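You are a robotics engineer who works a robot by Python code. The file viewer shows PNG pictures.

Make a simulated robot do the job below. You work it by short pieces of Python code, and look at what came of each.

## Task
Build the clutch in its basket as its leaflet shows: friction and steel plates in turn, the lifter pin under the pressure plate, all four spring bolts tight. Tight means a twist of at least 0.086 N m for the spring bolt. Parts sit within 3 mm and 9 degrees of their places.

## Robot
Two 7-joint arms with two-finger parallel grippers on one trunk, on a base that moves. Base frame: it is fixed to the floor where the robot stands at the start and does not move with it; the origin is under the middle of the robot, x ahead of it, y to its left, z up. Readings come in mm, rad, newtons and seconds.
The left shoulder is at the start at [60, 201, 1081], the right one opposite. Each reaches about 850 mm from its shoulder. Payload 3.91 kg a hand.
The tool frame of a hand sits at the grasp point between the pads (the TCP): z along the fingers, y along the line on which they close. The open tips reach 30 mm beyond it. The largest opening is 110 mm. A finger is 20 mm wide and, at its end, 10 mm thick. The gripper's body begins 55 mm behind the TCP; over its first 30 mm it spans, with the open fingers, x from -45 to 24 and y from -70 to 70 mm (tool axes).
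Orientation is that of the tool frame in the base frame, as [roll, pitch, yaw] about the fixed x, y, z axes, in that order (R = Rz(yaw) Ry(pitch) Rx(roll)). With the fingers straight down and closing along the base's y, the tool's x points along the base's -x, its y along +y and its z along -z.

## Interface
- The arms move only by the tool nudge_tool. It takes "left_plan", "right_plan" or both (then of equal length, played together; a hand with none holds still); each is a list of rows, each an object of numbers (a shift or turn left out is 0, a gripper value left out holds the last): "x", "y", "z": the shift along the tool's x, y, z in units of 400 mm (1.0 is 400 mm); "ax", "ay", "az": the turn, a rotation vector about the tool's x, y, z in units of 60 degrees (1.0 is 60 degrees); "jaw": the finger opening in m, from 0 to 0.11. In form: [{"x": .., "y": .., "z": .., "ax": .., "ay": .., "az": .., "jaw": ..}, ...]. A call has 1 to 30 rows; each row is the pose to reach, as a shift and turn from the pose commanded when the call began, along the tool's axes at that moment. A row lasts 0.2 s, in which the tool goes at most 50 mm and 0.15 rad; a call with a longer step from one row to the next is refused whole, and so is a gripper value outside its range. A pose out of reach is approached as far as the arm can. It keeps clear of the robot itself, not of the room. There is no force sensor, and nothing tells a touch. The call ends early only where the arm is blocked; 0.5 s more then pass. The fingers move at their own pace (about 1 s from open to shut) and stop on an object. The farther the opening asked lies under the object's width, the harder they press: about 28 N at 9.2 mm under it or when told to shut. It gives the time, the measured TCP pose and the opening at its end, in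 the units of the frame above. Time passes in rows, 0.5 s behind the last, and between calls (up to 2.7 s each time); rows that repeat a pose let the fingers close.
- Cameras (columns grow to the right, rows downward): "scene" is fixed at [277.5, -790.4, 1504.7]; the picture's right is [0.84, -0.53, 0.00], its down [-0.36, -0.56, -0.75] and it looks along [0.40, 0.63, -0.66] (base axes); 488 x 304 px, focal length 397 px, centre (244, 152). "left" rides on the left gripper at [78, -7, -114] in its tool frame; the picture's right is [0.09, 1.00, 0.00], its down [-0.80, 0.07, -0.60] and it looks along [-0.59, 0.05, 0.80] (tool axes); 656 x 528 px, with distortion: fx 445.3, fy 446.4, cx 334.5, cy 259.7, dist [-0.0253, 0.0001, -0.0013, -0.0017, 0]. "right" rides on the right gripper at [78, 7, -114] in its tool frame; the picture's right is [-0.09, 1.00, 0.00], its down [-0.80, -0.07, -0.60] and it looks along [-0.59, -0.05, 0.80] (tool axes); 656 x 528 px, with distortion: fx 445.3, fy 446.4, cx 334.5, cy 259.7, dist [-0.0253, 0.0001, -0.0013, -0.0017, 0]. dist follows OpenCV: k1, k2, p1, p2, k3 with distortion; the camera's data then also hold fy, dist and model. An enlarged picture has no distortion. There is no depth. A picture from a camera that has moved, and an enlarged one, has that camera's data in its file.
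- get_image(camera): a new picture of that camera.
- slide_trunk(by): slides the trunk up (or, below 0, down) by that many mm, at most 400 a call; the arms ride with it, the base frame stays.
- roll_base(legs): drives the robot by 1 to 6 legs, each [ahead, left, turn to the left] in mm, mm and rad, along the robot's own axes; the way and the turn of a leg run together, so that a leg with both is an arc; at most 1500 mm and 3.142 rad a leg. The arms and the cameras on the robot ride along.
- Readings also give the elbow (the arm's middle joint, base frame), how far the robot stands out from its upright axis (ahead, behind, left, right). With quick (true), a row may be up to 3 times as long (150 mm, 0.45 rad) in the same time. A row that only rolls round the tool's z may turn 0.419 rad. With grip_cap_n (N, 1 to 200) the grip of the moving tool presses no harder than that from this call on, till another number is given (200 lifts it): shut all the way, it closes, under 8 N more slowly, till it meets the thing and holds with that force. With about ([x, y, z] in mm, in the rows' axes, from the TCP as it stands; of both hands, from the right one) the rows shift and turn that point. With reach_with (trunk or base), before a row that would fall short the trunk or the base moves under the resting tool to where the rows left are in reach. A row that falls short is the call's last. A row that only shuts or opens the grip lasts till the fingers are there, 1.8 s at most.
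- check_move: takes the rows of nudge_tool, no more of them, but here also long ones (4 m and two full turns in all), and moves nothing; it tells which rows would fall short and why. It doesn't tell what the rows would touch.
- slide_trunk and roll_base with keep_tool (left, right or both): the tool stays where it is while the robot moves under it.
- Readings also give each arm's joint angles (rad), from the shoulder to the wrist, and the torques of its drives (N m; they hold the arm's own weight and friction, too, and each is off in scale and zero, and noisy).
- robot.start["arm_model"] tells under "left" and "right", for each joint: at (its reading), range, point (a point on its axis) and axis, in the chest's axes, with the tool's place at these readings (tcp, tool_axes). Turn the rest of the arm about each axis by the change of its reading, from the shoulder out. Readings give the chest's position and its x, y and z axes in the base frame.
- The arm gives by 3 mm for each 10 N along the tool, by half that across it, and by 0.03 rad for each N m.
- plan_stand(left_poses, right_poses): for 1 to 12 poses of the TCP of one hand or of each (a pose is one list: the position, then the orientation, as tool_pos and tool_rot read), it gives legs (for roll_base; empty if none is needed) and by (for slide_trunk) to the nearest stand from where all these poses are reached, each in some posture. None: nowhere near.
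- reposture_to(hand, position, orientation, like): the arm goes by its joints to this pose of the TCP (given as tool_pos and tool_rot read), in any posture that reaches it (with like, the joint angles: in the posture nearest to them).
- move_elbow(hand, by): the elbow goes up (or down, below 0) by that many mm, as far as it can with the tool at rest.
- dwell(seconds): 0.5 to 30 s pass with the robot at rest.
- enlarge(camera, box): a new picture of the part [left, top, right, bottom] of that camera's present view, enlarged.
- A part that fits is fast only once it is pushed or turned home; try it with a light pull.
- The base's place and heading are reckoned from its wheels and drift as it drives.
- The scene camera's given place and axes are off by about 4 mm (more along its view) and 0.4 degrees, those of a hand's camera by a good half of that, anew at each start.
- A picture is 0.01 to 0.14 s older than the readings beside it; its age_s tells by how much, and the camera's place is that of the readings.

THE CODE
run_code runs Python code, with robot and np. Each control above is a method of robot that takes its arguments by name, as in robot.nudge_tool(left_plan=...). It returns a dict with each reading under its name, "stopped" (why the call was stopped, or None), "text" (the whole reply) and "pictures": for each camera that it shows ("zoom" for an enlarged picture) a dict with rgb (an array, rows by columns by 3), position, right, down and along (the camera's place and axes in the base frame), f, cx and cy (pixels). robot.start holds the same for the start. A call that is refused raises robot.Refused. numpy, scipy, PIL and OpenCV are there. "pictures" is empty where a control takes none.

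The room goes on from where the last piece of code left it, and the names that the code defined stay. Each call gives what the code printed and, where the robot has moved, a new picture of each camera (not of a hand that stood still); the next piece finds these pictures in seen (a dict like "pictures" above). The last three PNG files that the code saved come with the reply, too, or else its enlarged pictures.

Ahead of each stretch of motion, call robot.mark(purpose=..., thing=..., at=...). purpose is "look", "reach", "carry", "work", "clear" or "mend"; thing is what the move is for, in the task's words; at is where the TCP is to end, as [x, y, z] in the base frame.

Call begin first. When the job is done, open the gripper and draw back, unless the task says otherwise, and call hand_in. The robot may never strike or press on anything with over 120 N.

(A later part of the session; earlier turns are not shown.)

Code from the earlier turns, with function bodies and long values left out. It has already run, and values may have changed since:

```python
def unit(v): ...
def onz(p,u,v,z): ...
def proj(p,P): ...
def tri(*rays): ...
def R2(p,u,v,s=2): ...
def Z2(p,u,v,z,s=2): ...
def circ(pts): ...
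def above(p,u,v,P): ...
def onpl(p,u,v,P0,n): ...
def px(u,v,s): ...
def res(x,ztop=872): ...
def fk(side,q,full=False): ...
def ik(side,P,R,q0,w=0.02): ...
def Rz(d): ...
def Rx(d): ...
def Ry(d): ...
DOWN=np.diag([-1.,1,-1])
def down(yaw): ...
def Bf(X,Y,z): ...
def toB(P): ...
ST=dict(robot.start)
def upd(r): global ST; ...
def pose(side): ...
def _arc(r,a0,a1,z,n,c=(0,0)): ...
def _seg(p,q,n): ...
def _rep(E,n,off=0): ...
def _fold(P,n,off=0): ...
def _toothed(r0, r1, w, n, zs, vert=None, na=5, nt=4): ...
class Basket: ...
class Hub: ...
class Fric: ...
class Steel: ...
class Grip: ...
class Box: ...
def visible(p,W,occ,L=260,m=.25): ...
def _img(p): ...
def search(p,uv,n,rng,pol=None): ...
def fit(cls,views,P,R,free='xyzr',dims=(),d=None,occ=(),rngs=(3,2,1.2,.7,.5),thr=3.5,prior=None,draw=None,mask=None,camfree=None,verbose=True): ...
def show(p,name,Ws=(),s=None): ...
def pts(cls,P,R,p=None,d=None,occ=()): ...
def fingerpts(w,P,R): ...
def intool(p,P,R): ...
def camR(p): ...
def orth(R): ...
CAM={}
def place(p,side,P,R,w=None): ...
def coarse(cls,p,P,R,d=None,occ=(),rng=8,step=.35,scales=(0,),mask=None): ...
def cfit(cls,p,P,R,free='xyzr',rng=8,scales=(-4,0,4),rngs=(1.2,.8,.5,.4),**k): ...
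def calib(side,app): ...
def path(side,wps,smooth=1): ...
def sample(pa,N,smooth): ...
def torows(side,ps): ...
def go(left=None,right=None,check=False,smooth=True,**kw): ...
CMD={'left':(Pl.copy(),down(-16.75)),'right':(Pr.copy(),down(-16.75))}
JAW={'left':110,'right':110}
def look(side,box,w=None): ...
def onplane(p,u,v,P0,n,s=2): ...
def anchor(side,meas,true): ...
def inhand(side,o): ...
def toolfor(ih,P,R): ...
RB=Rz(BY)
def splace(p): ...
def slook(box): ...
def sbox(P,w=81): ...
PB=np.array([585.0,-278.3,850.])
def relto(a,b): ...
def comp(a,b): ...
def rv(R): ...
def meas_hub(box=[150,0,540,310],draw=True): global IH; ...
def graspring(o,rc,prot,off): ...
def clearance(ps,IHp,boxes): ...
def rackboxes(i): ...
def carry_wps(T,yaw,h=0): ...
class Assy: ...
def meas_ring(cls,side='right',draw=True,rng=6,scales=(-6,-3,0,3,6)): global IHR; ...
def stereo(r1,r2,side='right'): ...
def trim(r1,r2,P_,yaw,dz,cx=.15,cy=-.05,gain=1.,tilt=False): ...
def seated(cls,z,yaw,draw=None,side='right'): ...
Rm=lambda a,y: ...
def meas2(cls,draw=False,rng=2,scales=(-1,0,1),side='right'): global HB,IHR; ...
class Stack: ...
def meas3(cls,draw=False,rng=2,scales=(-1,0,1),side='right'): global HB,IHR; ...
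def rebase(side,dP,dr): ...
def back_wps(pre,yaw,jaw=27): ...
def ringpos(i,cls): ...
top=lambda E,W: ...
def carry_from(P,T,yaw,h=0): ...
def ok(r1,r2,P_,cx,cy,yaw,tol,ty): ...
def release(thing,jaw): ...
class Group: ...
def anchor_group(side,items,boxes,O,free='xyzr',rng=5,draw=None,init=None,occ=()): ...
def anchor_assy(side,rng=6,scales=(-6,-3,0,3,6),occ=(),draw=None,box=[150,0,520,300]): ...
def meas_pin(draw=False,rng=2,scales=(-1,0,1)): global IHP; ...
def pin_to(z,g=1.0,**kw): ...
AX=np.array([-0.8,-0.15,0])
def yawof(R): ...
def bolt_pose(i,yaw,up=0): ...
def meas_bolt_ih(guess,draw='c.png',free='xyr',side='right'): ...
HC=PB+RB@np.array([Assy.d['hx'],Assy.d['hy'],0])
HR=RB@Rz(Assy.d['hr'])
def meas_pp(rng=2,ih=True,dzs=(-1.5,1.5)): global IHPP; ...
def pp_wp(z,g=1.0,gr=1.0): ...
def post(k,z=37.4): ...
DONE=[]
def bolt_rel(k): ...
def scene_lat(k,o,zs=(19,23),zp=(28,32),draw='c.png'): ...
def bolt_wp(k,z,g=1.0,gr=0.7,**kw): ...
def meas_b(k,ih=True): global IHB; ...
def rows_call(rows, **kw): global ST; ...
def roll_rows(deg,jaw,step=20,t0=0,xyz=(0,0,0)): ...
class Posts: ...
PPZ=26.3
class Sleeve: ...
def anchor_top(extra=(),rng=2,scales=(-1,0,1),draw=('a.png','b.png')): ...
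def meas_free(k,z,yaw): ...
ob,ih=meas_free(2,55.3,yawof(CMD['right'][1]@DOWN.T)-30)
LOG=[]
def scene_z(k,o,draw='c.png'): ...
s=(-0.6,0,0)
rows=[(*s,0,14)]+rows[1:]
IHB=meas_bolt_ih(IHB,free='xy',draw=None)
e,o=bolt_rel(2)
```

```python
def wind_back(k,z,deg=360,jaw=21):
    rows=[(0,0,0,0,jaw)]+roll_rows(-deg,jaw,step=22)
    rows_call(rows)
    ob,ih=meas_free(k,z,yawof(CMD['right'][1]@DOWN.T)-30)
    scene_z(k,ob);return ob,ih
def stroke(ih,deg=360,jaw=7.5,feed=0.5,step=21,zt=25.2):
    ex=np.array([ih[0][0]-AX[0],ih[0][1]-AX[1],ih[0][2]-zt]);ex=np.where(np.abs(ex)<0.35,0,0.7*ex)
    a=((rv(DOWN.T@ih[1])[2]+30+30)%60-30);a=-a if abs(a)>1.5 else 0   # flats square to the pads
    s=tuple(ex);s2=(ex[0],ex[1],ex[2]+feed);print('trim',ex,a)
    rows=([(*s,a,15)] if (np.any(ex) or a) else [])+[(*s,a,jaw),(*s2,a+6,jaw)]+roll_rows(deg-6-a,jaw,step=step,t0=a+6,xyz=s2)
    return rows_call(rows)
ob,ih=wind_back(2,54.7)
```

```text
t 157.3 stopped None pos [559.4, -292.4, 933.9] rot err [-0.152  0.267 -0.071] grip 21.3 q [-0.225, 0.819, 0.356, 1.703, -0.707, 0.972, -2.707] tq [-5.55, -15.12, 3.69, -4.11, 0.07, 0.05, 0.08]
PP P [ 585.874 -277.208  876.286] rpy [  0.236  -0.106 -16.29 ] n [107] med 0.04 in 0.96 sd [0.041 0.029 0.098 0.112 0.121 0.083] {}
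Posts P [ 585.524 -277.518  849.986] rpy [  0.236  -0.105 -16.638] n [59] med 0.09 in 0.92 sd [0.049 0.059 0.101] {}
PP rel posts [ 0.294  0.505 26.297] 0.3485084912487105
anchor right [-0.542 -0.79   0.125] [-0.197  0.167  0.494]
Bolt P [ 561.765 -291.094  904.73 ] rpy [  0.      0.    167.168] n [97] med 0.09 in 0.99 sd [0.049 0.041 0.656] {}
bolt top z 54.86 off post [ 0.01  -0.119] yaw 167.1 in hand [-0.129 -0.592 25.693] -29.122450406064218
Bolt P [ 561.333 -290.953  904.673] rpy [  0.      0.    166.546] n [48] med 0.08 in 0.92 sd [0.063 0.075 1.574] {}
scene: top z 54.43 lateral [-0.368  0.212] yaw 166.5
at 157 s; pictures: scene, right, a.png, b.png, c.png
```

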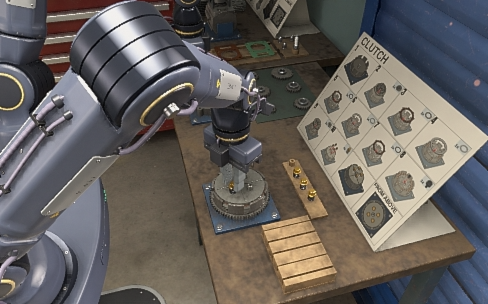

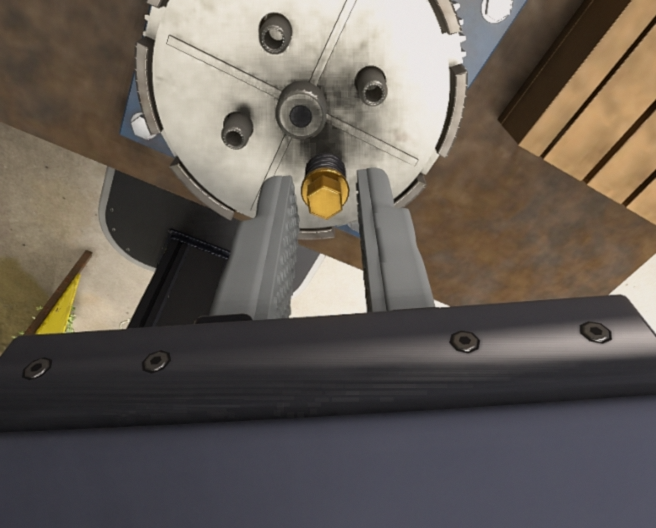

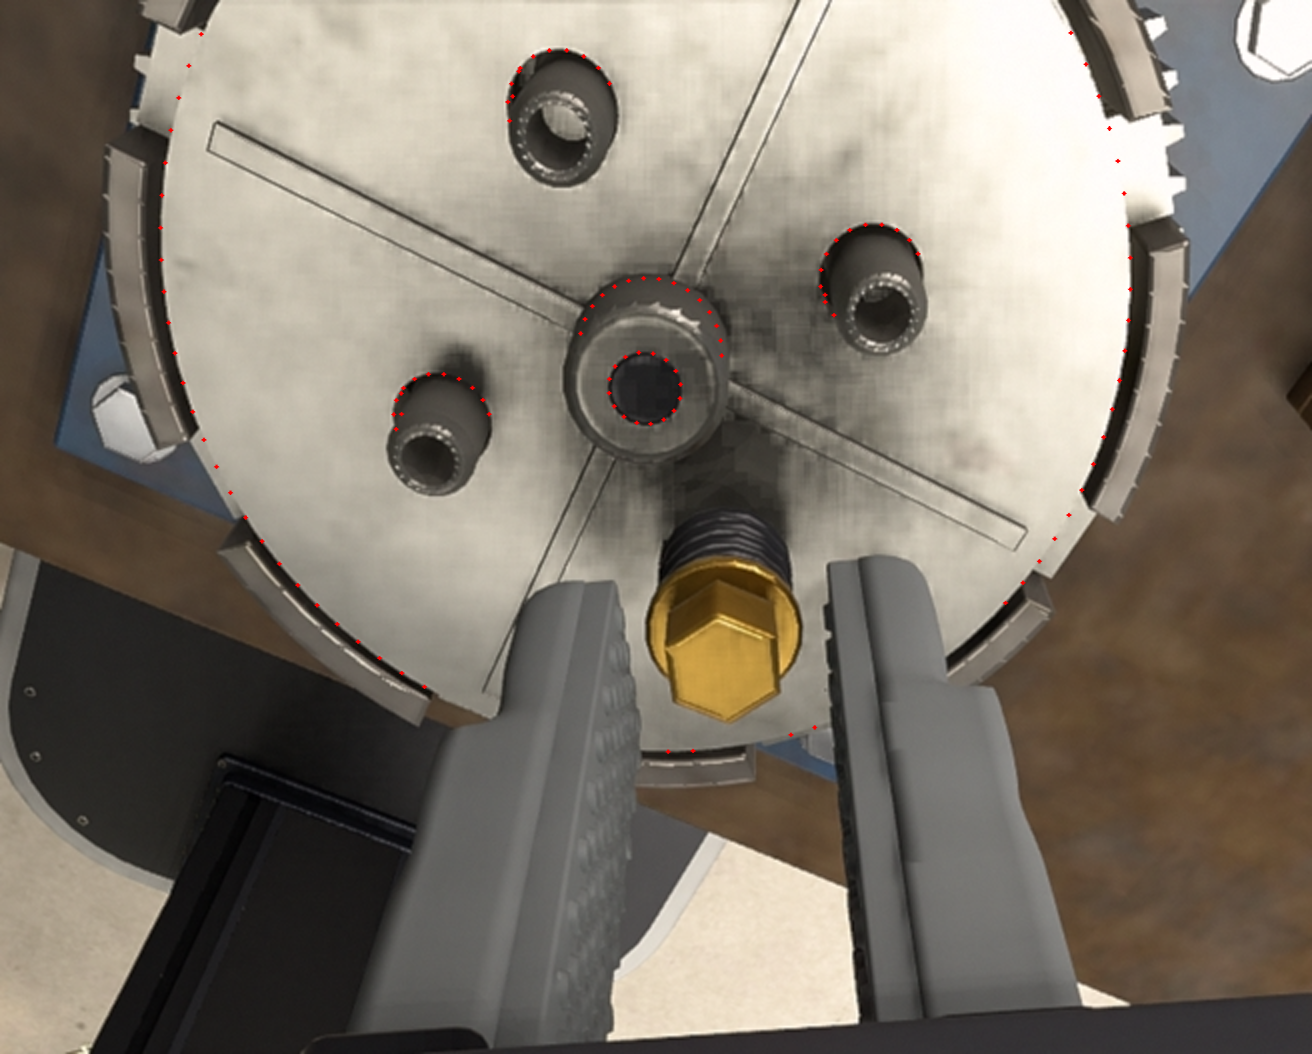

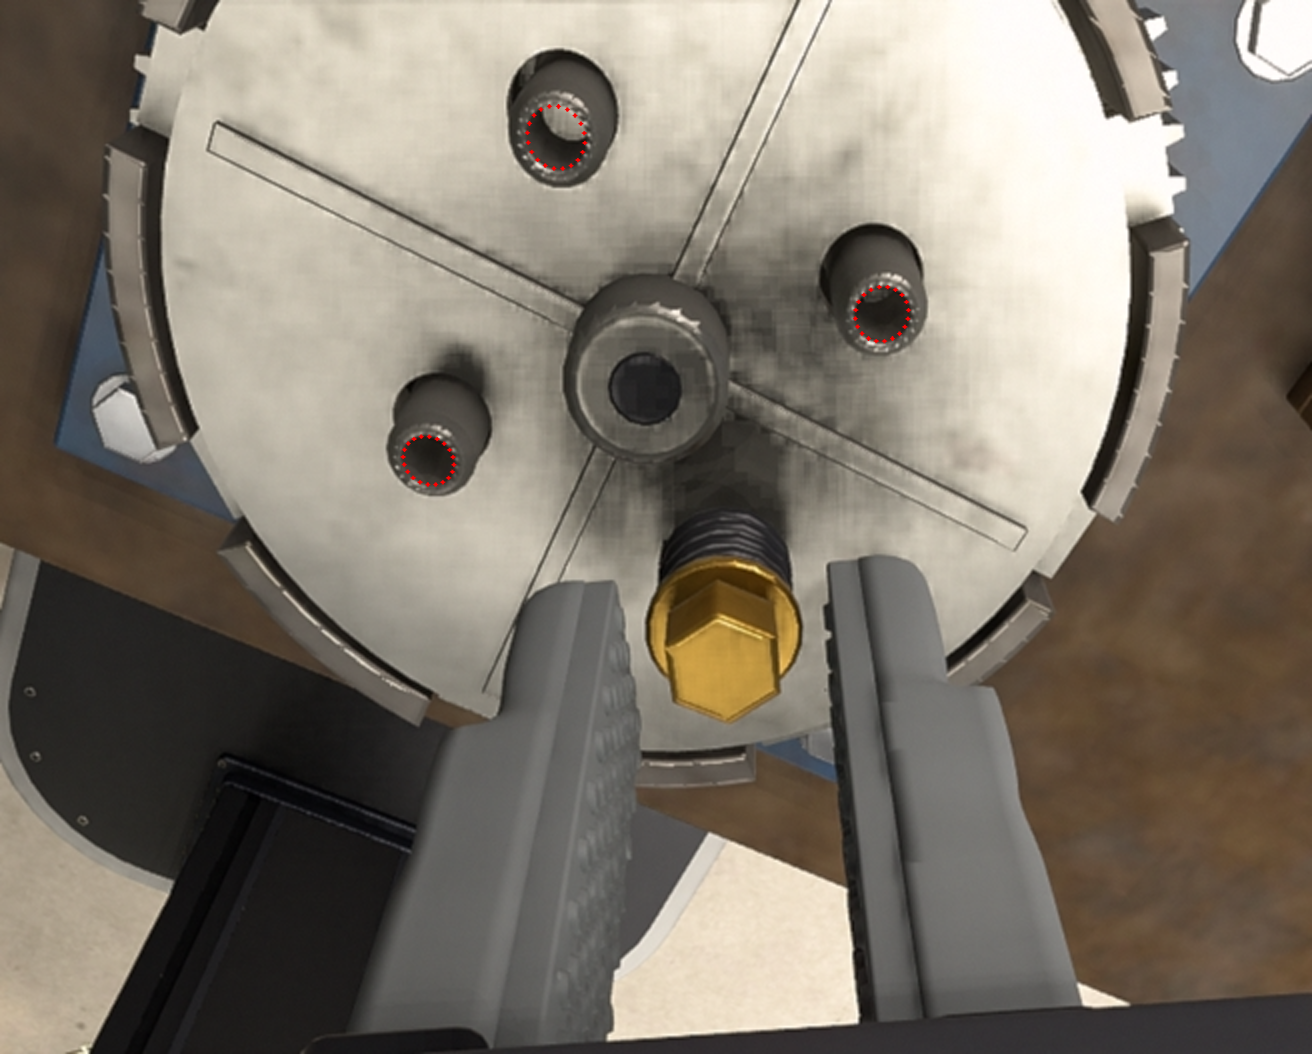

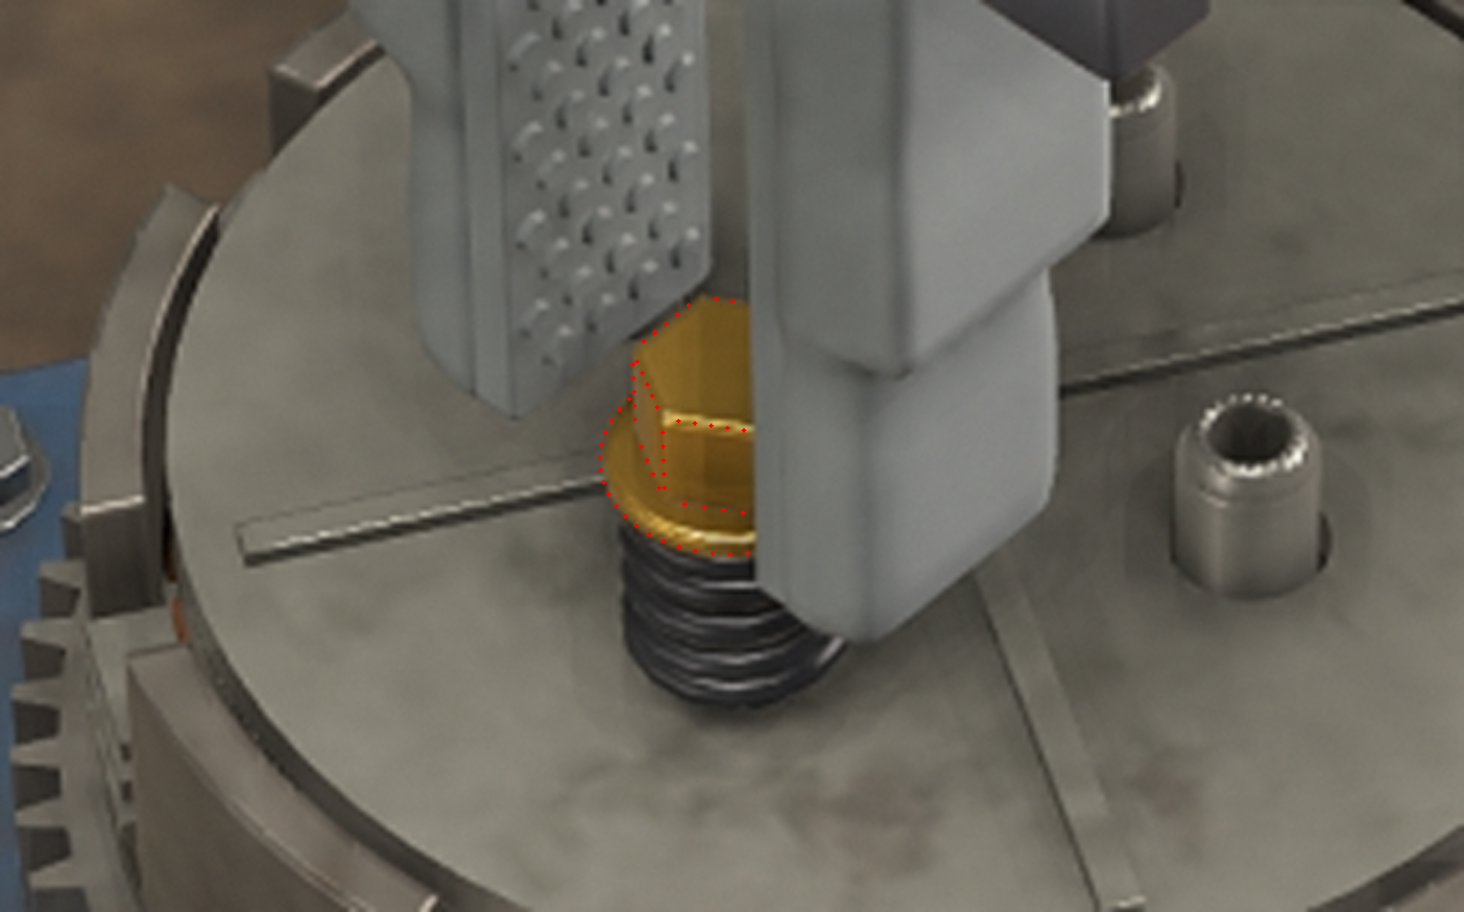

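```python
def stroke(ih,deg=360,jaw=7.5,feed=0.8,step=21,zt=25.2):
    ex=np.array([ih[0][0]-AX[0],ih[0][1]-AX[1],ih[0][2]-zt]);ex=np.where(np.abs(ex)<0.75,0,0.5*ex)
    a=((rv(DOWN.T@ih[1])[2]+30+30)%60-30);a=-a if abs(a)>2 else 0
    s=tuple(ex);s2=(ex[0],ex[1],ex[2]+feed);print('trim',ex,a)
    pre=[]
    if abs(a)>7: pre=[(0,0,0,a*j/2,JAW['right']) for j in (1,2)]
    rows=pre+([(*s,a,16)] if (np.any(ex) or a) else [])+[(*s,a,jaw),(*s2,a+6,jaw)]+roll_rows(deg-6-a,jaw,step=step,t0=a+6,xyz=s2)
    return rows_call(rows)
def look_held(k,draw='c.png'):
    P,R=CMD['right'];g=(post(k,P[2]-850-25.3),R@DOWN.T@Rz(-30));anchor_top([g],draw=(None,None))
    p=look('right',[280,145,380,235]);show(p,'b.png',[])
    ps=slook(sbox(post(k,45),w=48));show(ps,draw,[])
r=stroke(ih)
look_held(2)
```

```text
trim [0. 0. 0.] 0
t 162.2 stopped None pos [561.0, -290.8, 932.7] rot err [ 0.029  0.154 -1.31 ] grip 11.1 q [-1.183, 1.178, -1.121, 1.698, 0.803, 1.026, 2.447] tq [-4.56, -14.63, -4.12, -4.43, 0.16, -0.27, 0.0]
PP P [ 583.669 -279.094  876.681] rpy [ -0.081  -0.094 -15.   ] n [99] med 0.04 in 0.94 sd [0.051 0.034 0.095 0.11  0.12  0.121] {}
Posts P [ 584.224 -279.114  850.381] rpy [ -0.079  -0.095 -15.661] n [60] med 0.09 in 0.94 sd [0.05  0.063 0.123] {}
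PP rel posts [-0.497 -0.167 26.301] 0.6615363187581209
anchor right [ 0.402  0.768 -0.376] [ 0.102  0.07  -0.483]
at 162 s; pictures: scene, right, b.png, c.png
```

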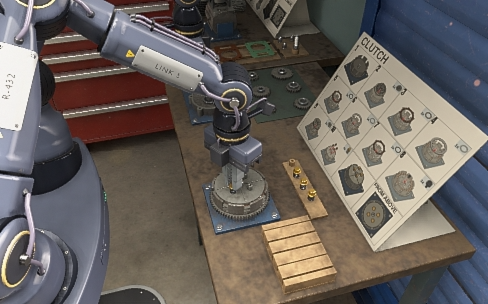

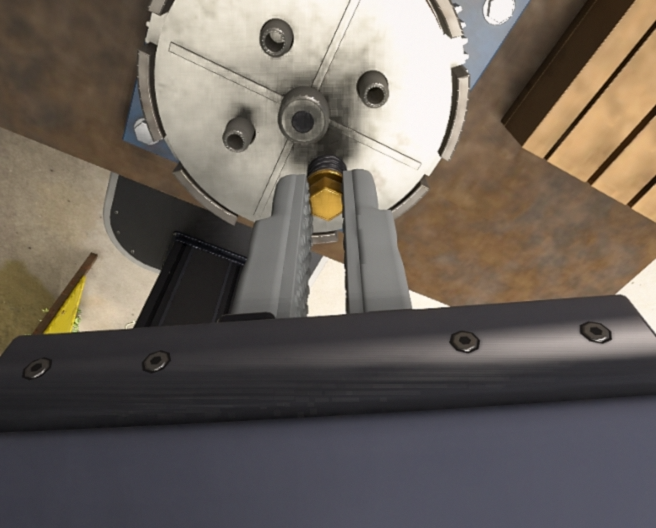

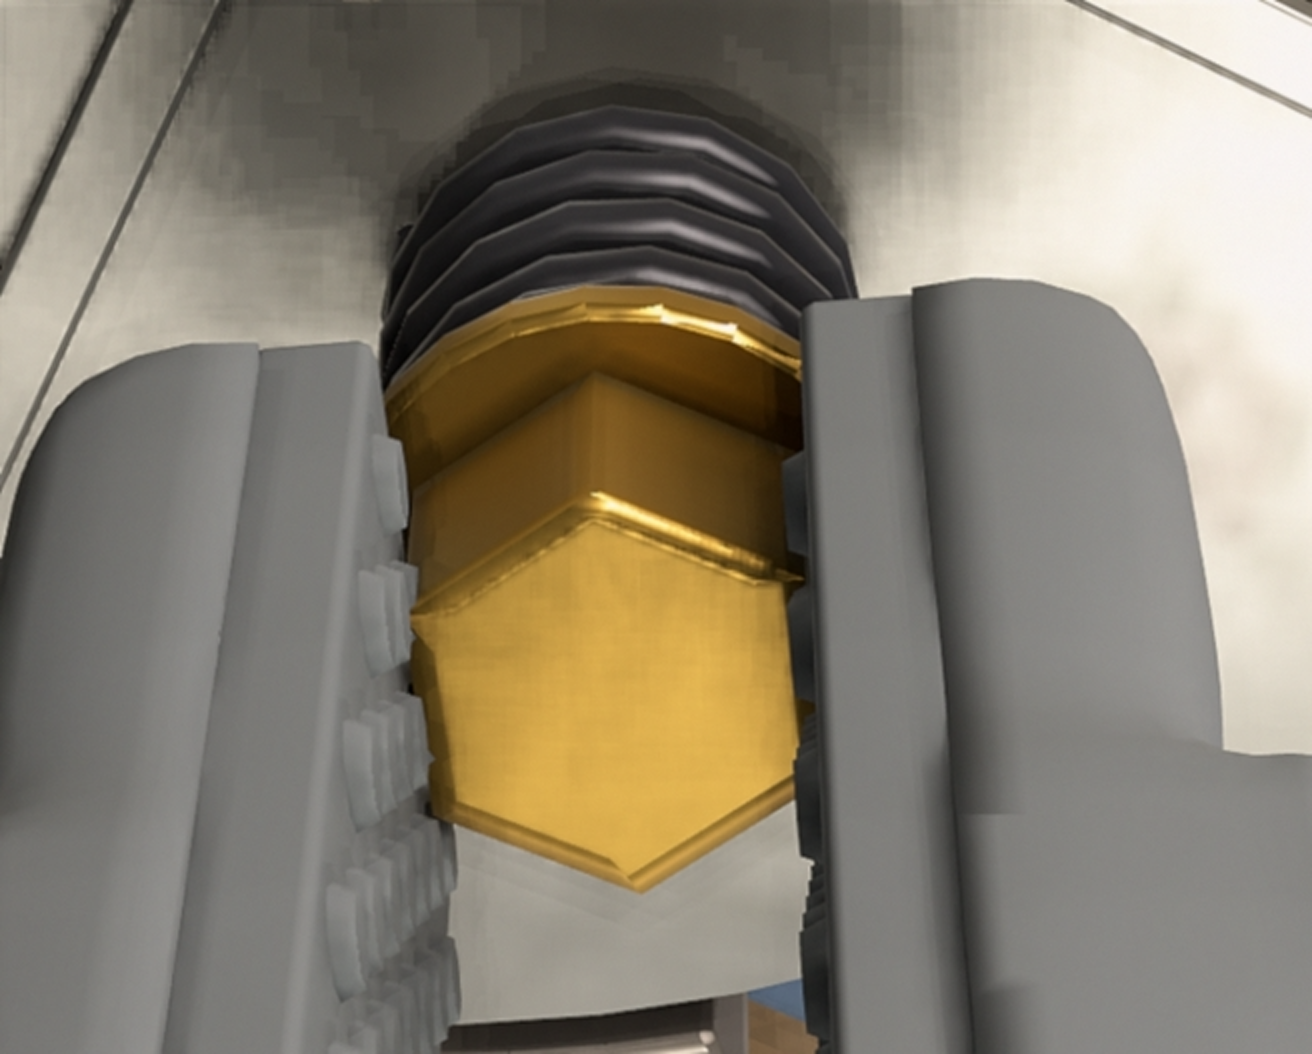

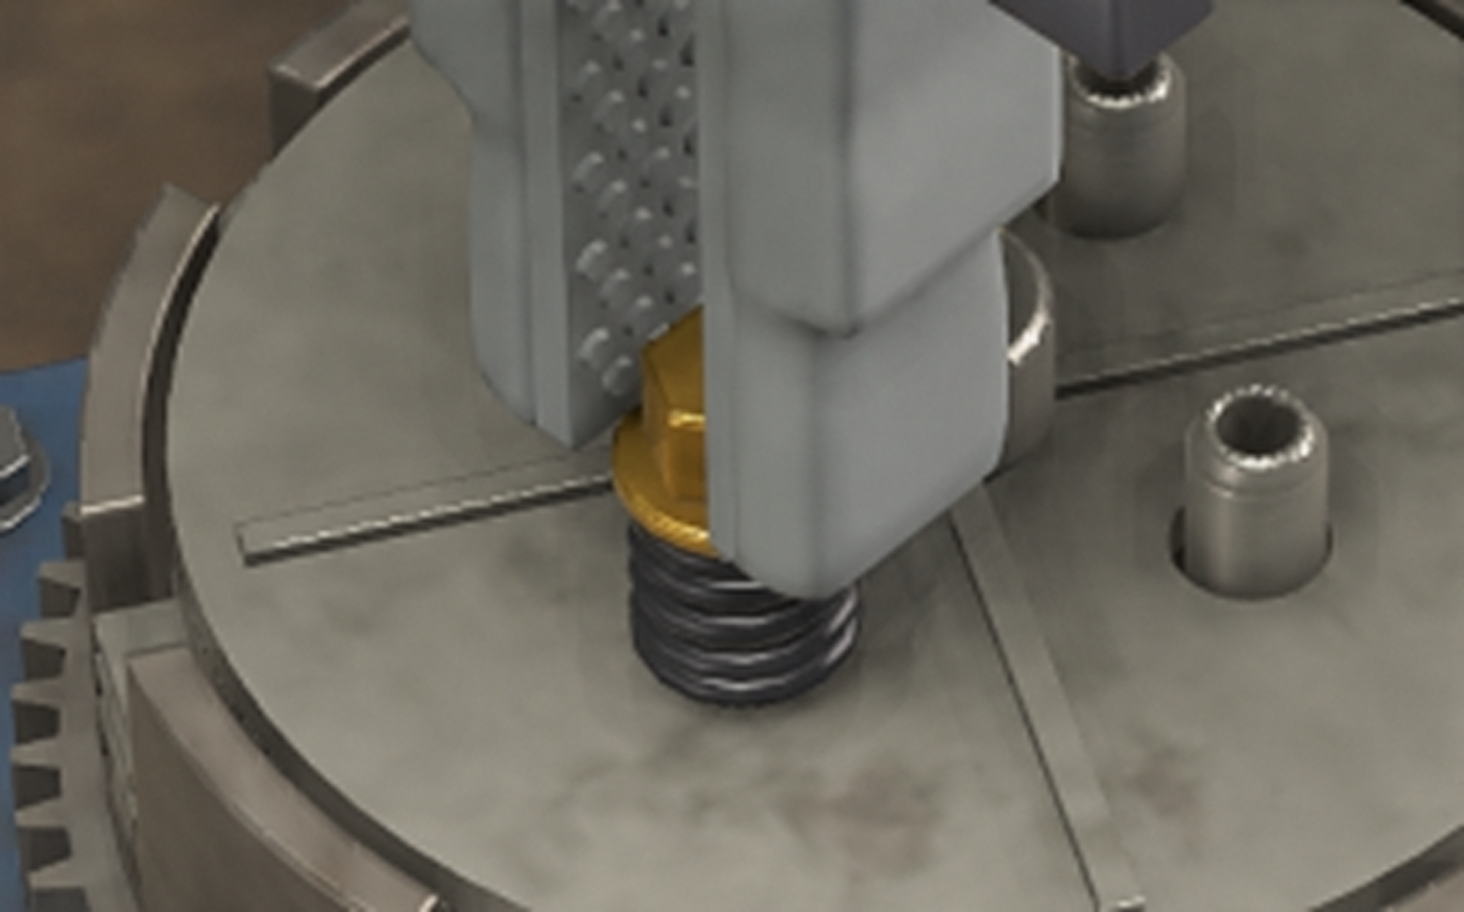

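```python
ob,ih=wind_back(2,53.8)
```

```text
t 166.9 stopped None pos [559.1, -291.2, 933.1] rot err [-0.083 -0.096 -0.483] grip 21.4 q [-0.227, 0.82, 0.356, 1.702, -0.705, 0.974, -2.702] tq [-4.93, -14.49, 3.64, -3.99, 0.03, -0.07, 0.08]
PP P [ 584.725 -277.619  875.956] rpy [  0.046   0.132 -15.961] n [105] med 0.04 in 0.95 sd [0.047 0.033 0.099 0.102 0.114 0.11 ] {}
Posts P [ 585.118 -277.574  849.656] rpy [  0.045   0.133 -16.57 ] n [60] med 0.09 in 0.97 sd [0.05  0.061 0.108] {}
PP rel posts [-0.425 -0.135 26.299] 0.6088809146611966
anchor right [-0.545 -0.871  0.318] [-0.08  -0.115  0.425]
Bolt P [ 561.845 -291.08   903.83 ] rpy [  0.      0.    167.214] n [96] med 0.09 in 0.99 sd [0.048 0.039 0.636] {}
bolt top z 53.82 off post [ 0.021 -0.119] yaw 167.2 in hand [ 0.03  -0.646 25.875] -28.97490082837923
Bolt P [ 561.967 -290.895  904.155] rpy [  0.      0.    164.956] n [48] med 0.08 in 0.92 sd [0.058 0.083 1.359] {}
scene: top z 54.29 lateral [ 0.083 -0.048] yaw 165.0
at 167 s; pictures: scene, right, a.png, b.png, c.png
```

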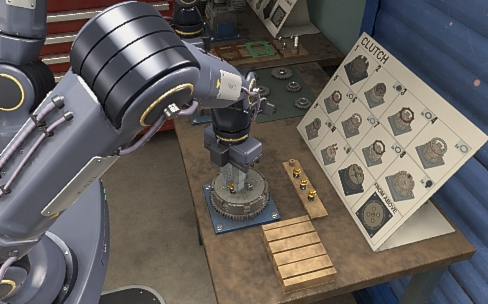

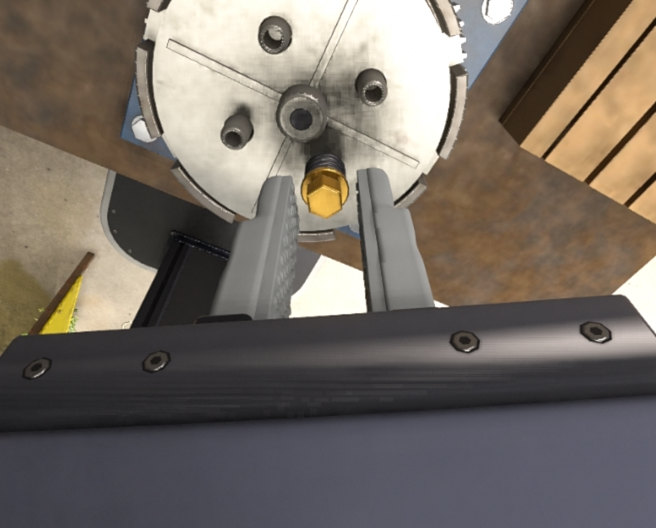

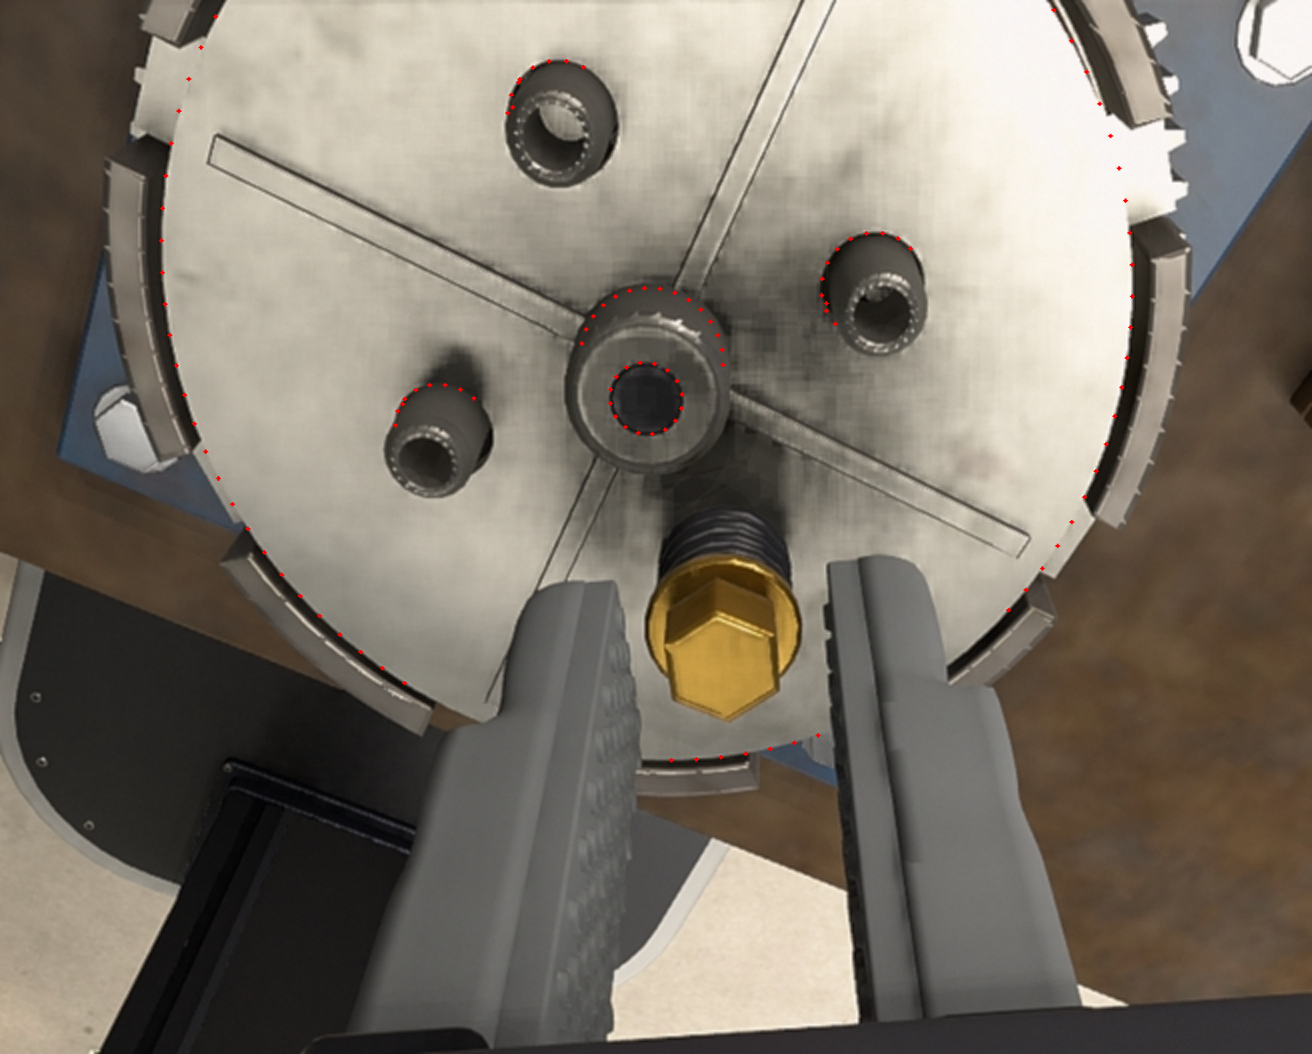

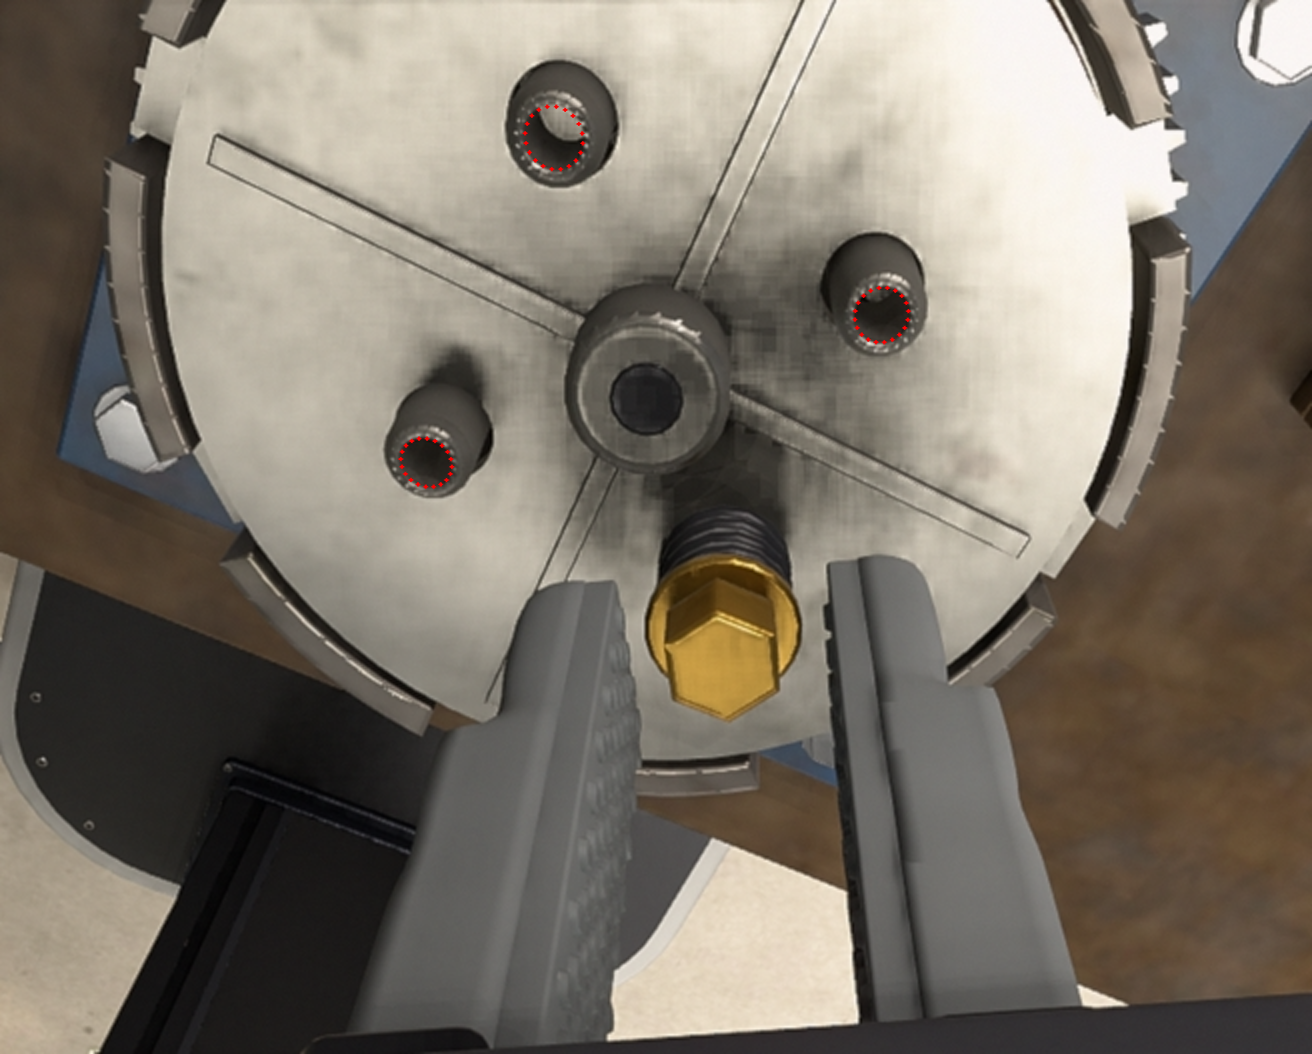

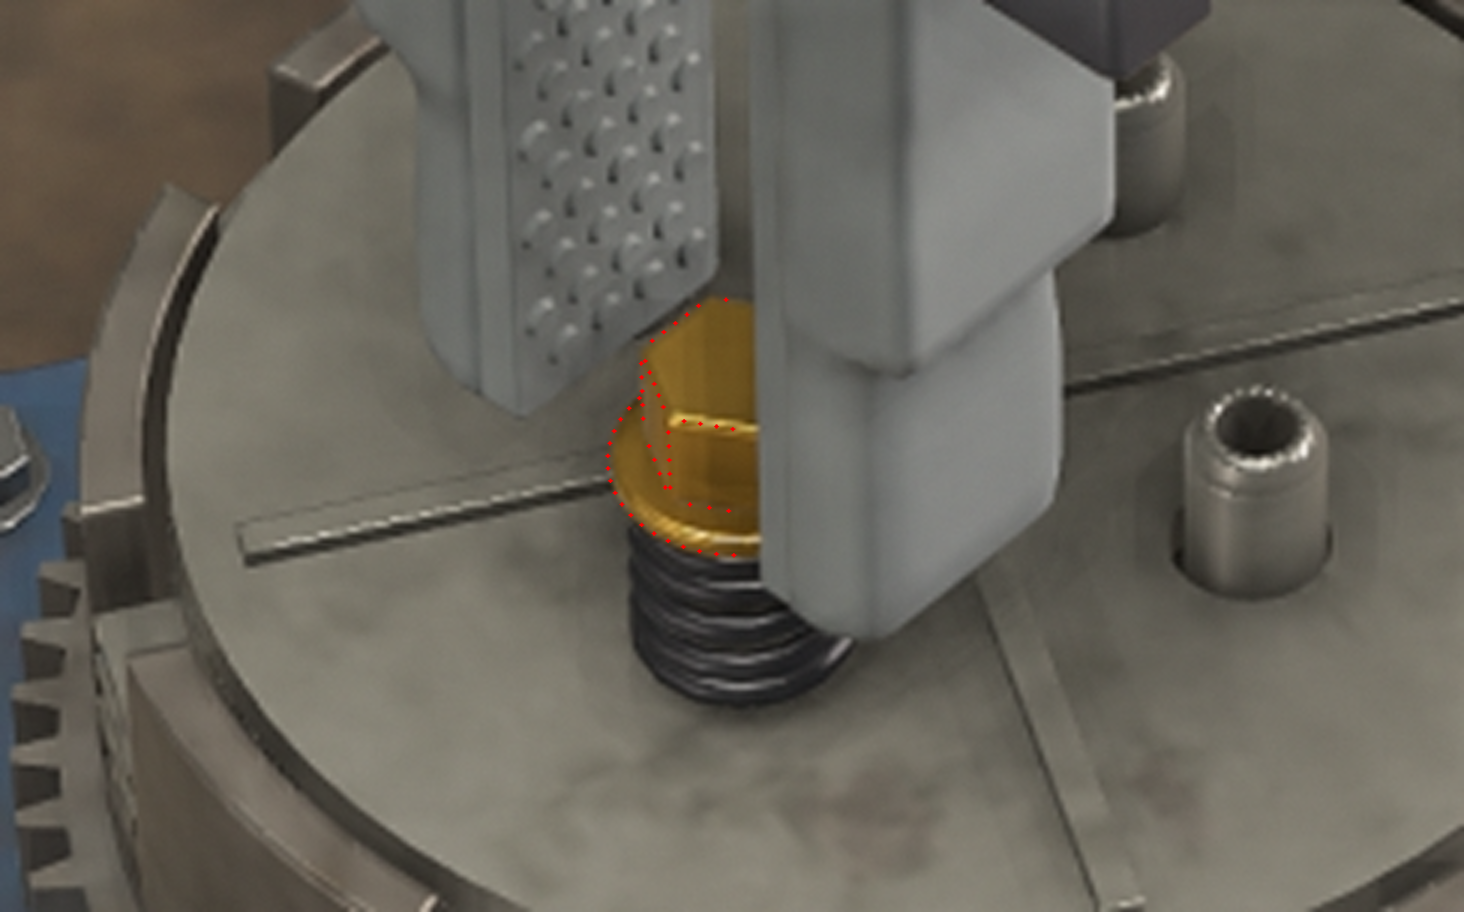

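```python
r=stroke(ih,deg=120,feed=0.3,step=18)
look_held(2)
```

```text
trim [0.415 0.    0.   ] 0
t 170.2 stopped None pos [559.5, -291.8, 932.6] rot err [ 0.35   0.033 -1.23 ] grip 11.5 q [-0.585, 0.794, -0.152, 1.7, -0.271, 0.833, -0.932] tq [-4.46, -13.01, 1.38, -3.64, 0.07, 0.1, 0.05]
PP P [ 583.58  -278.86   875.519] rpy [ -0.335  -0.35  -15.74 ] n [99] med 0.04 in 0.98 sd [0.048 0.043 0.171 0.144 0.158 0.179] {}
Posts P [ 584.541 -279.25   849.22 ] rpy [ -0.334  -0.351 -15.806] n [40] med 0.08 in 0.87 sd [0.074 0.068 0.156] {}
PP rel posts [-0.87  -0.039 26.305] 0.06555683673871696
anchor right [0.358 0.412 0.782] [ 0.418  0.245 -0.338]
at 170 s; pictures: scene, right, b.png, c.png
```

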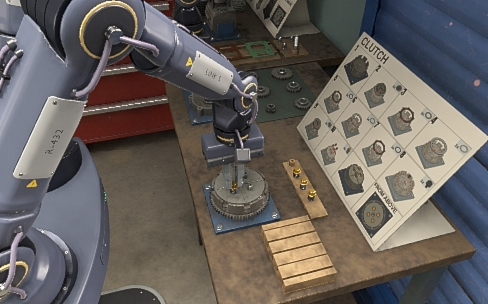

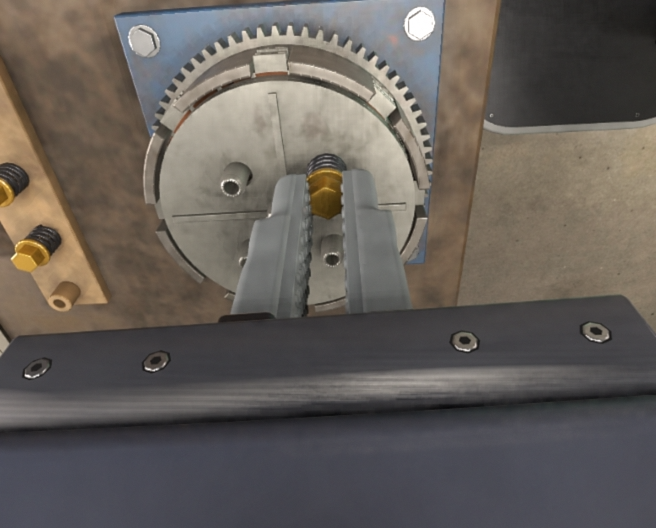

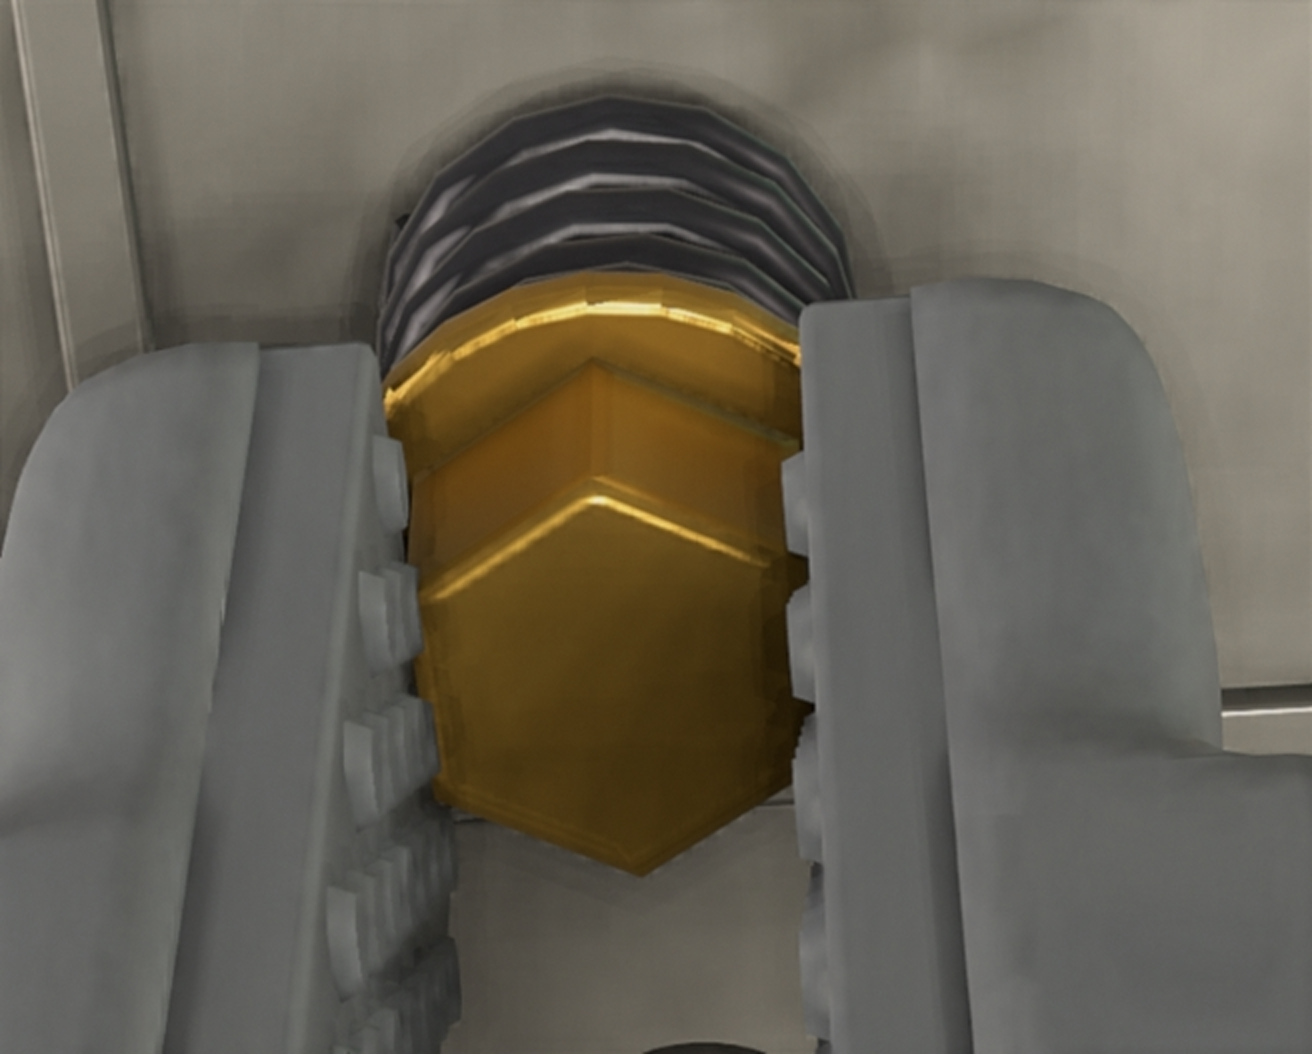

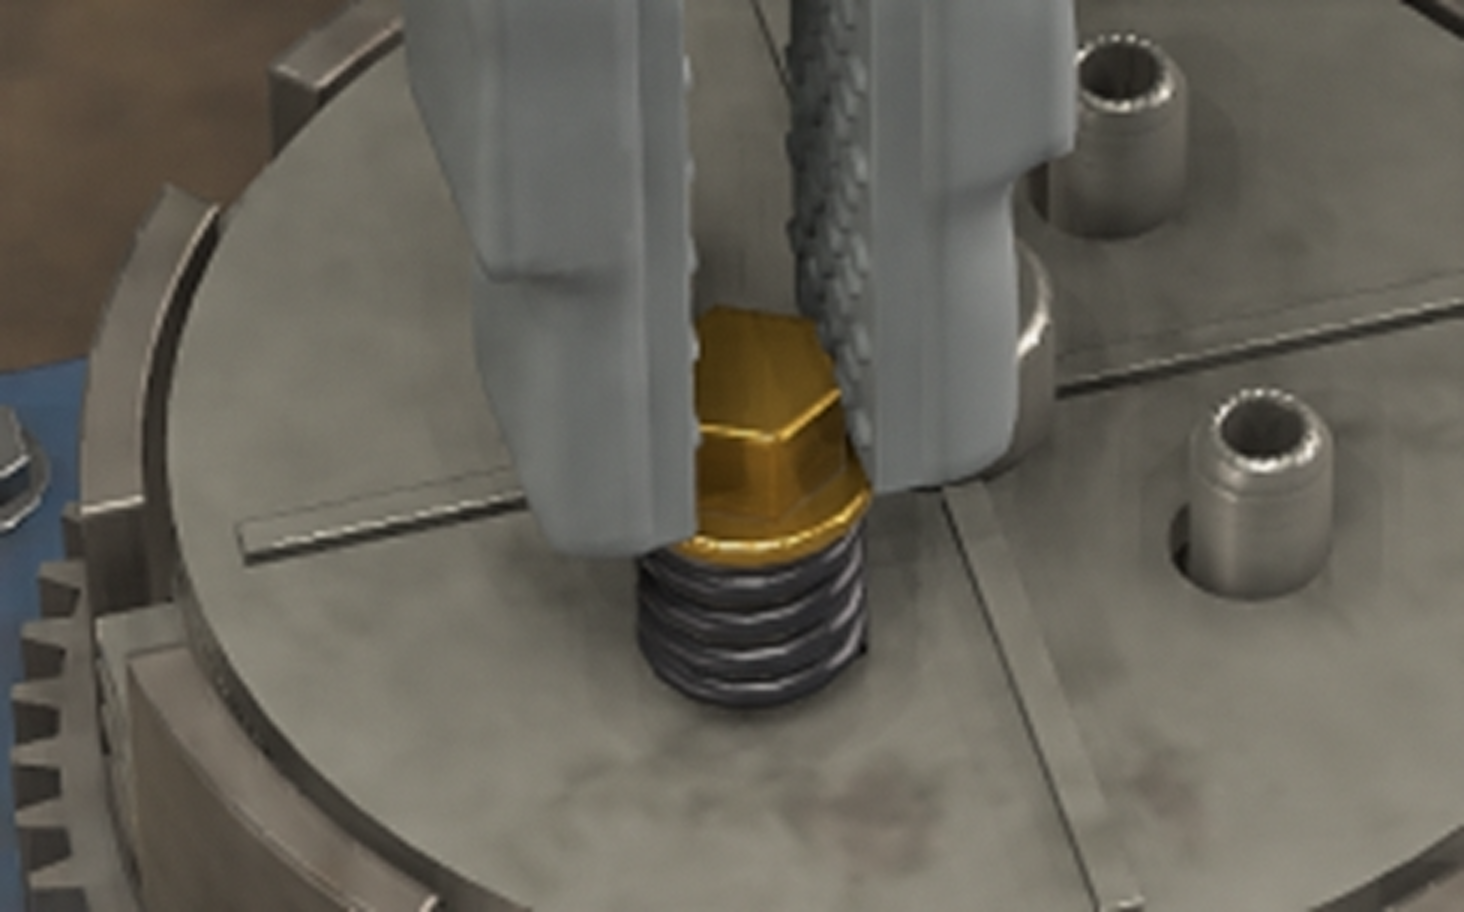

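```python
r=rows_call([(0,0,0.3,6,7.5)]+roll_rows(114,7.5,step=18,t0=6,xyz=(0,0,0.3)))
look_held(2)
```

```text
t 172.5 stopped None pos [559.3, -291.8, 932.2] rot err [-0.152 -0.177 -0.766] grip 11.2 q [-0.937, 0.911, -0.667, 1.7, 0.269, 0.834, 0.74] tq [-4.19, -13.7, -0.98, -5.43, 0.1, -0.11, -0.01]
PP P [ 584.156 -277.848  876.433] rpy [  0.211  -0.098 -15.636] n [128] med 0.04 in 0.93 sd [0.038 0.028 0.117 0.108 0.105 0.112] {}
Posts P [ 584.709 -278.176  850.134] rpy [  0.212  -0.095 -16.324] n [40] med 0.09 in 0.74 sd [0.102 0.078 0.219] {}
PP rel posts [-0.58   0.257 26.3  ] 0.6876100906006033
anchor right [ 0.172 -0.039 -0.035] [-0.177  0.15   0.179]
at 172 s; pictures: scene, right, b.png, c.png
```

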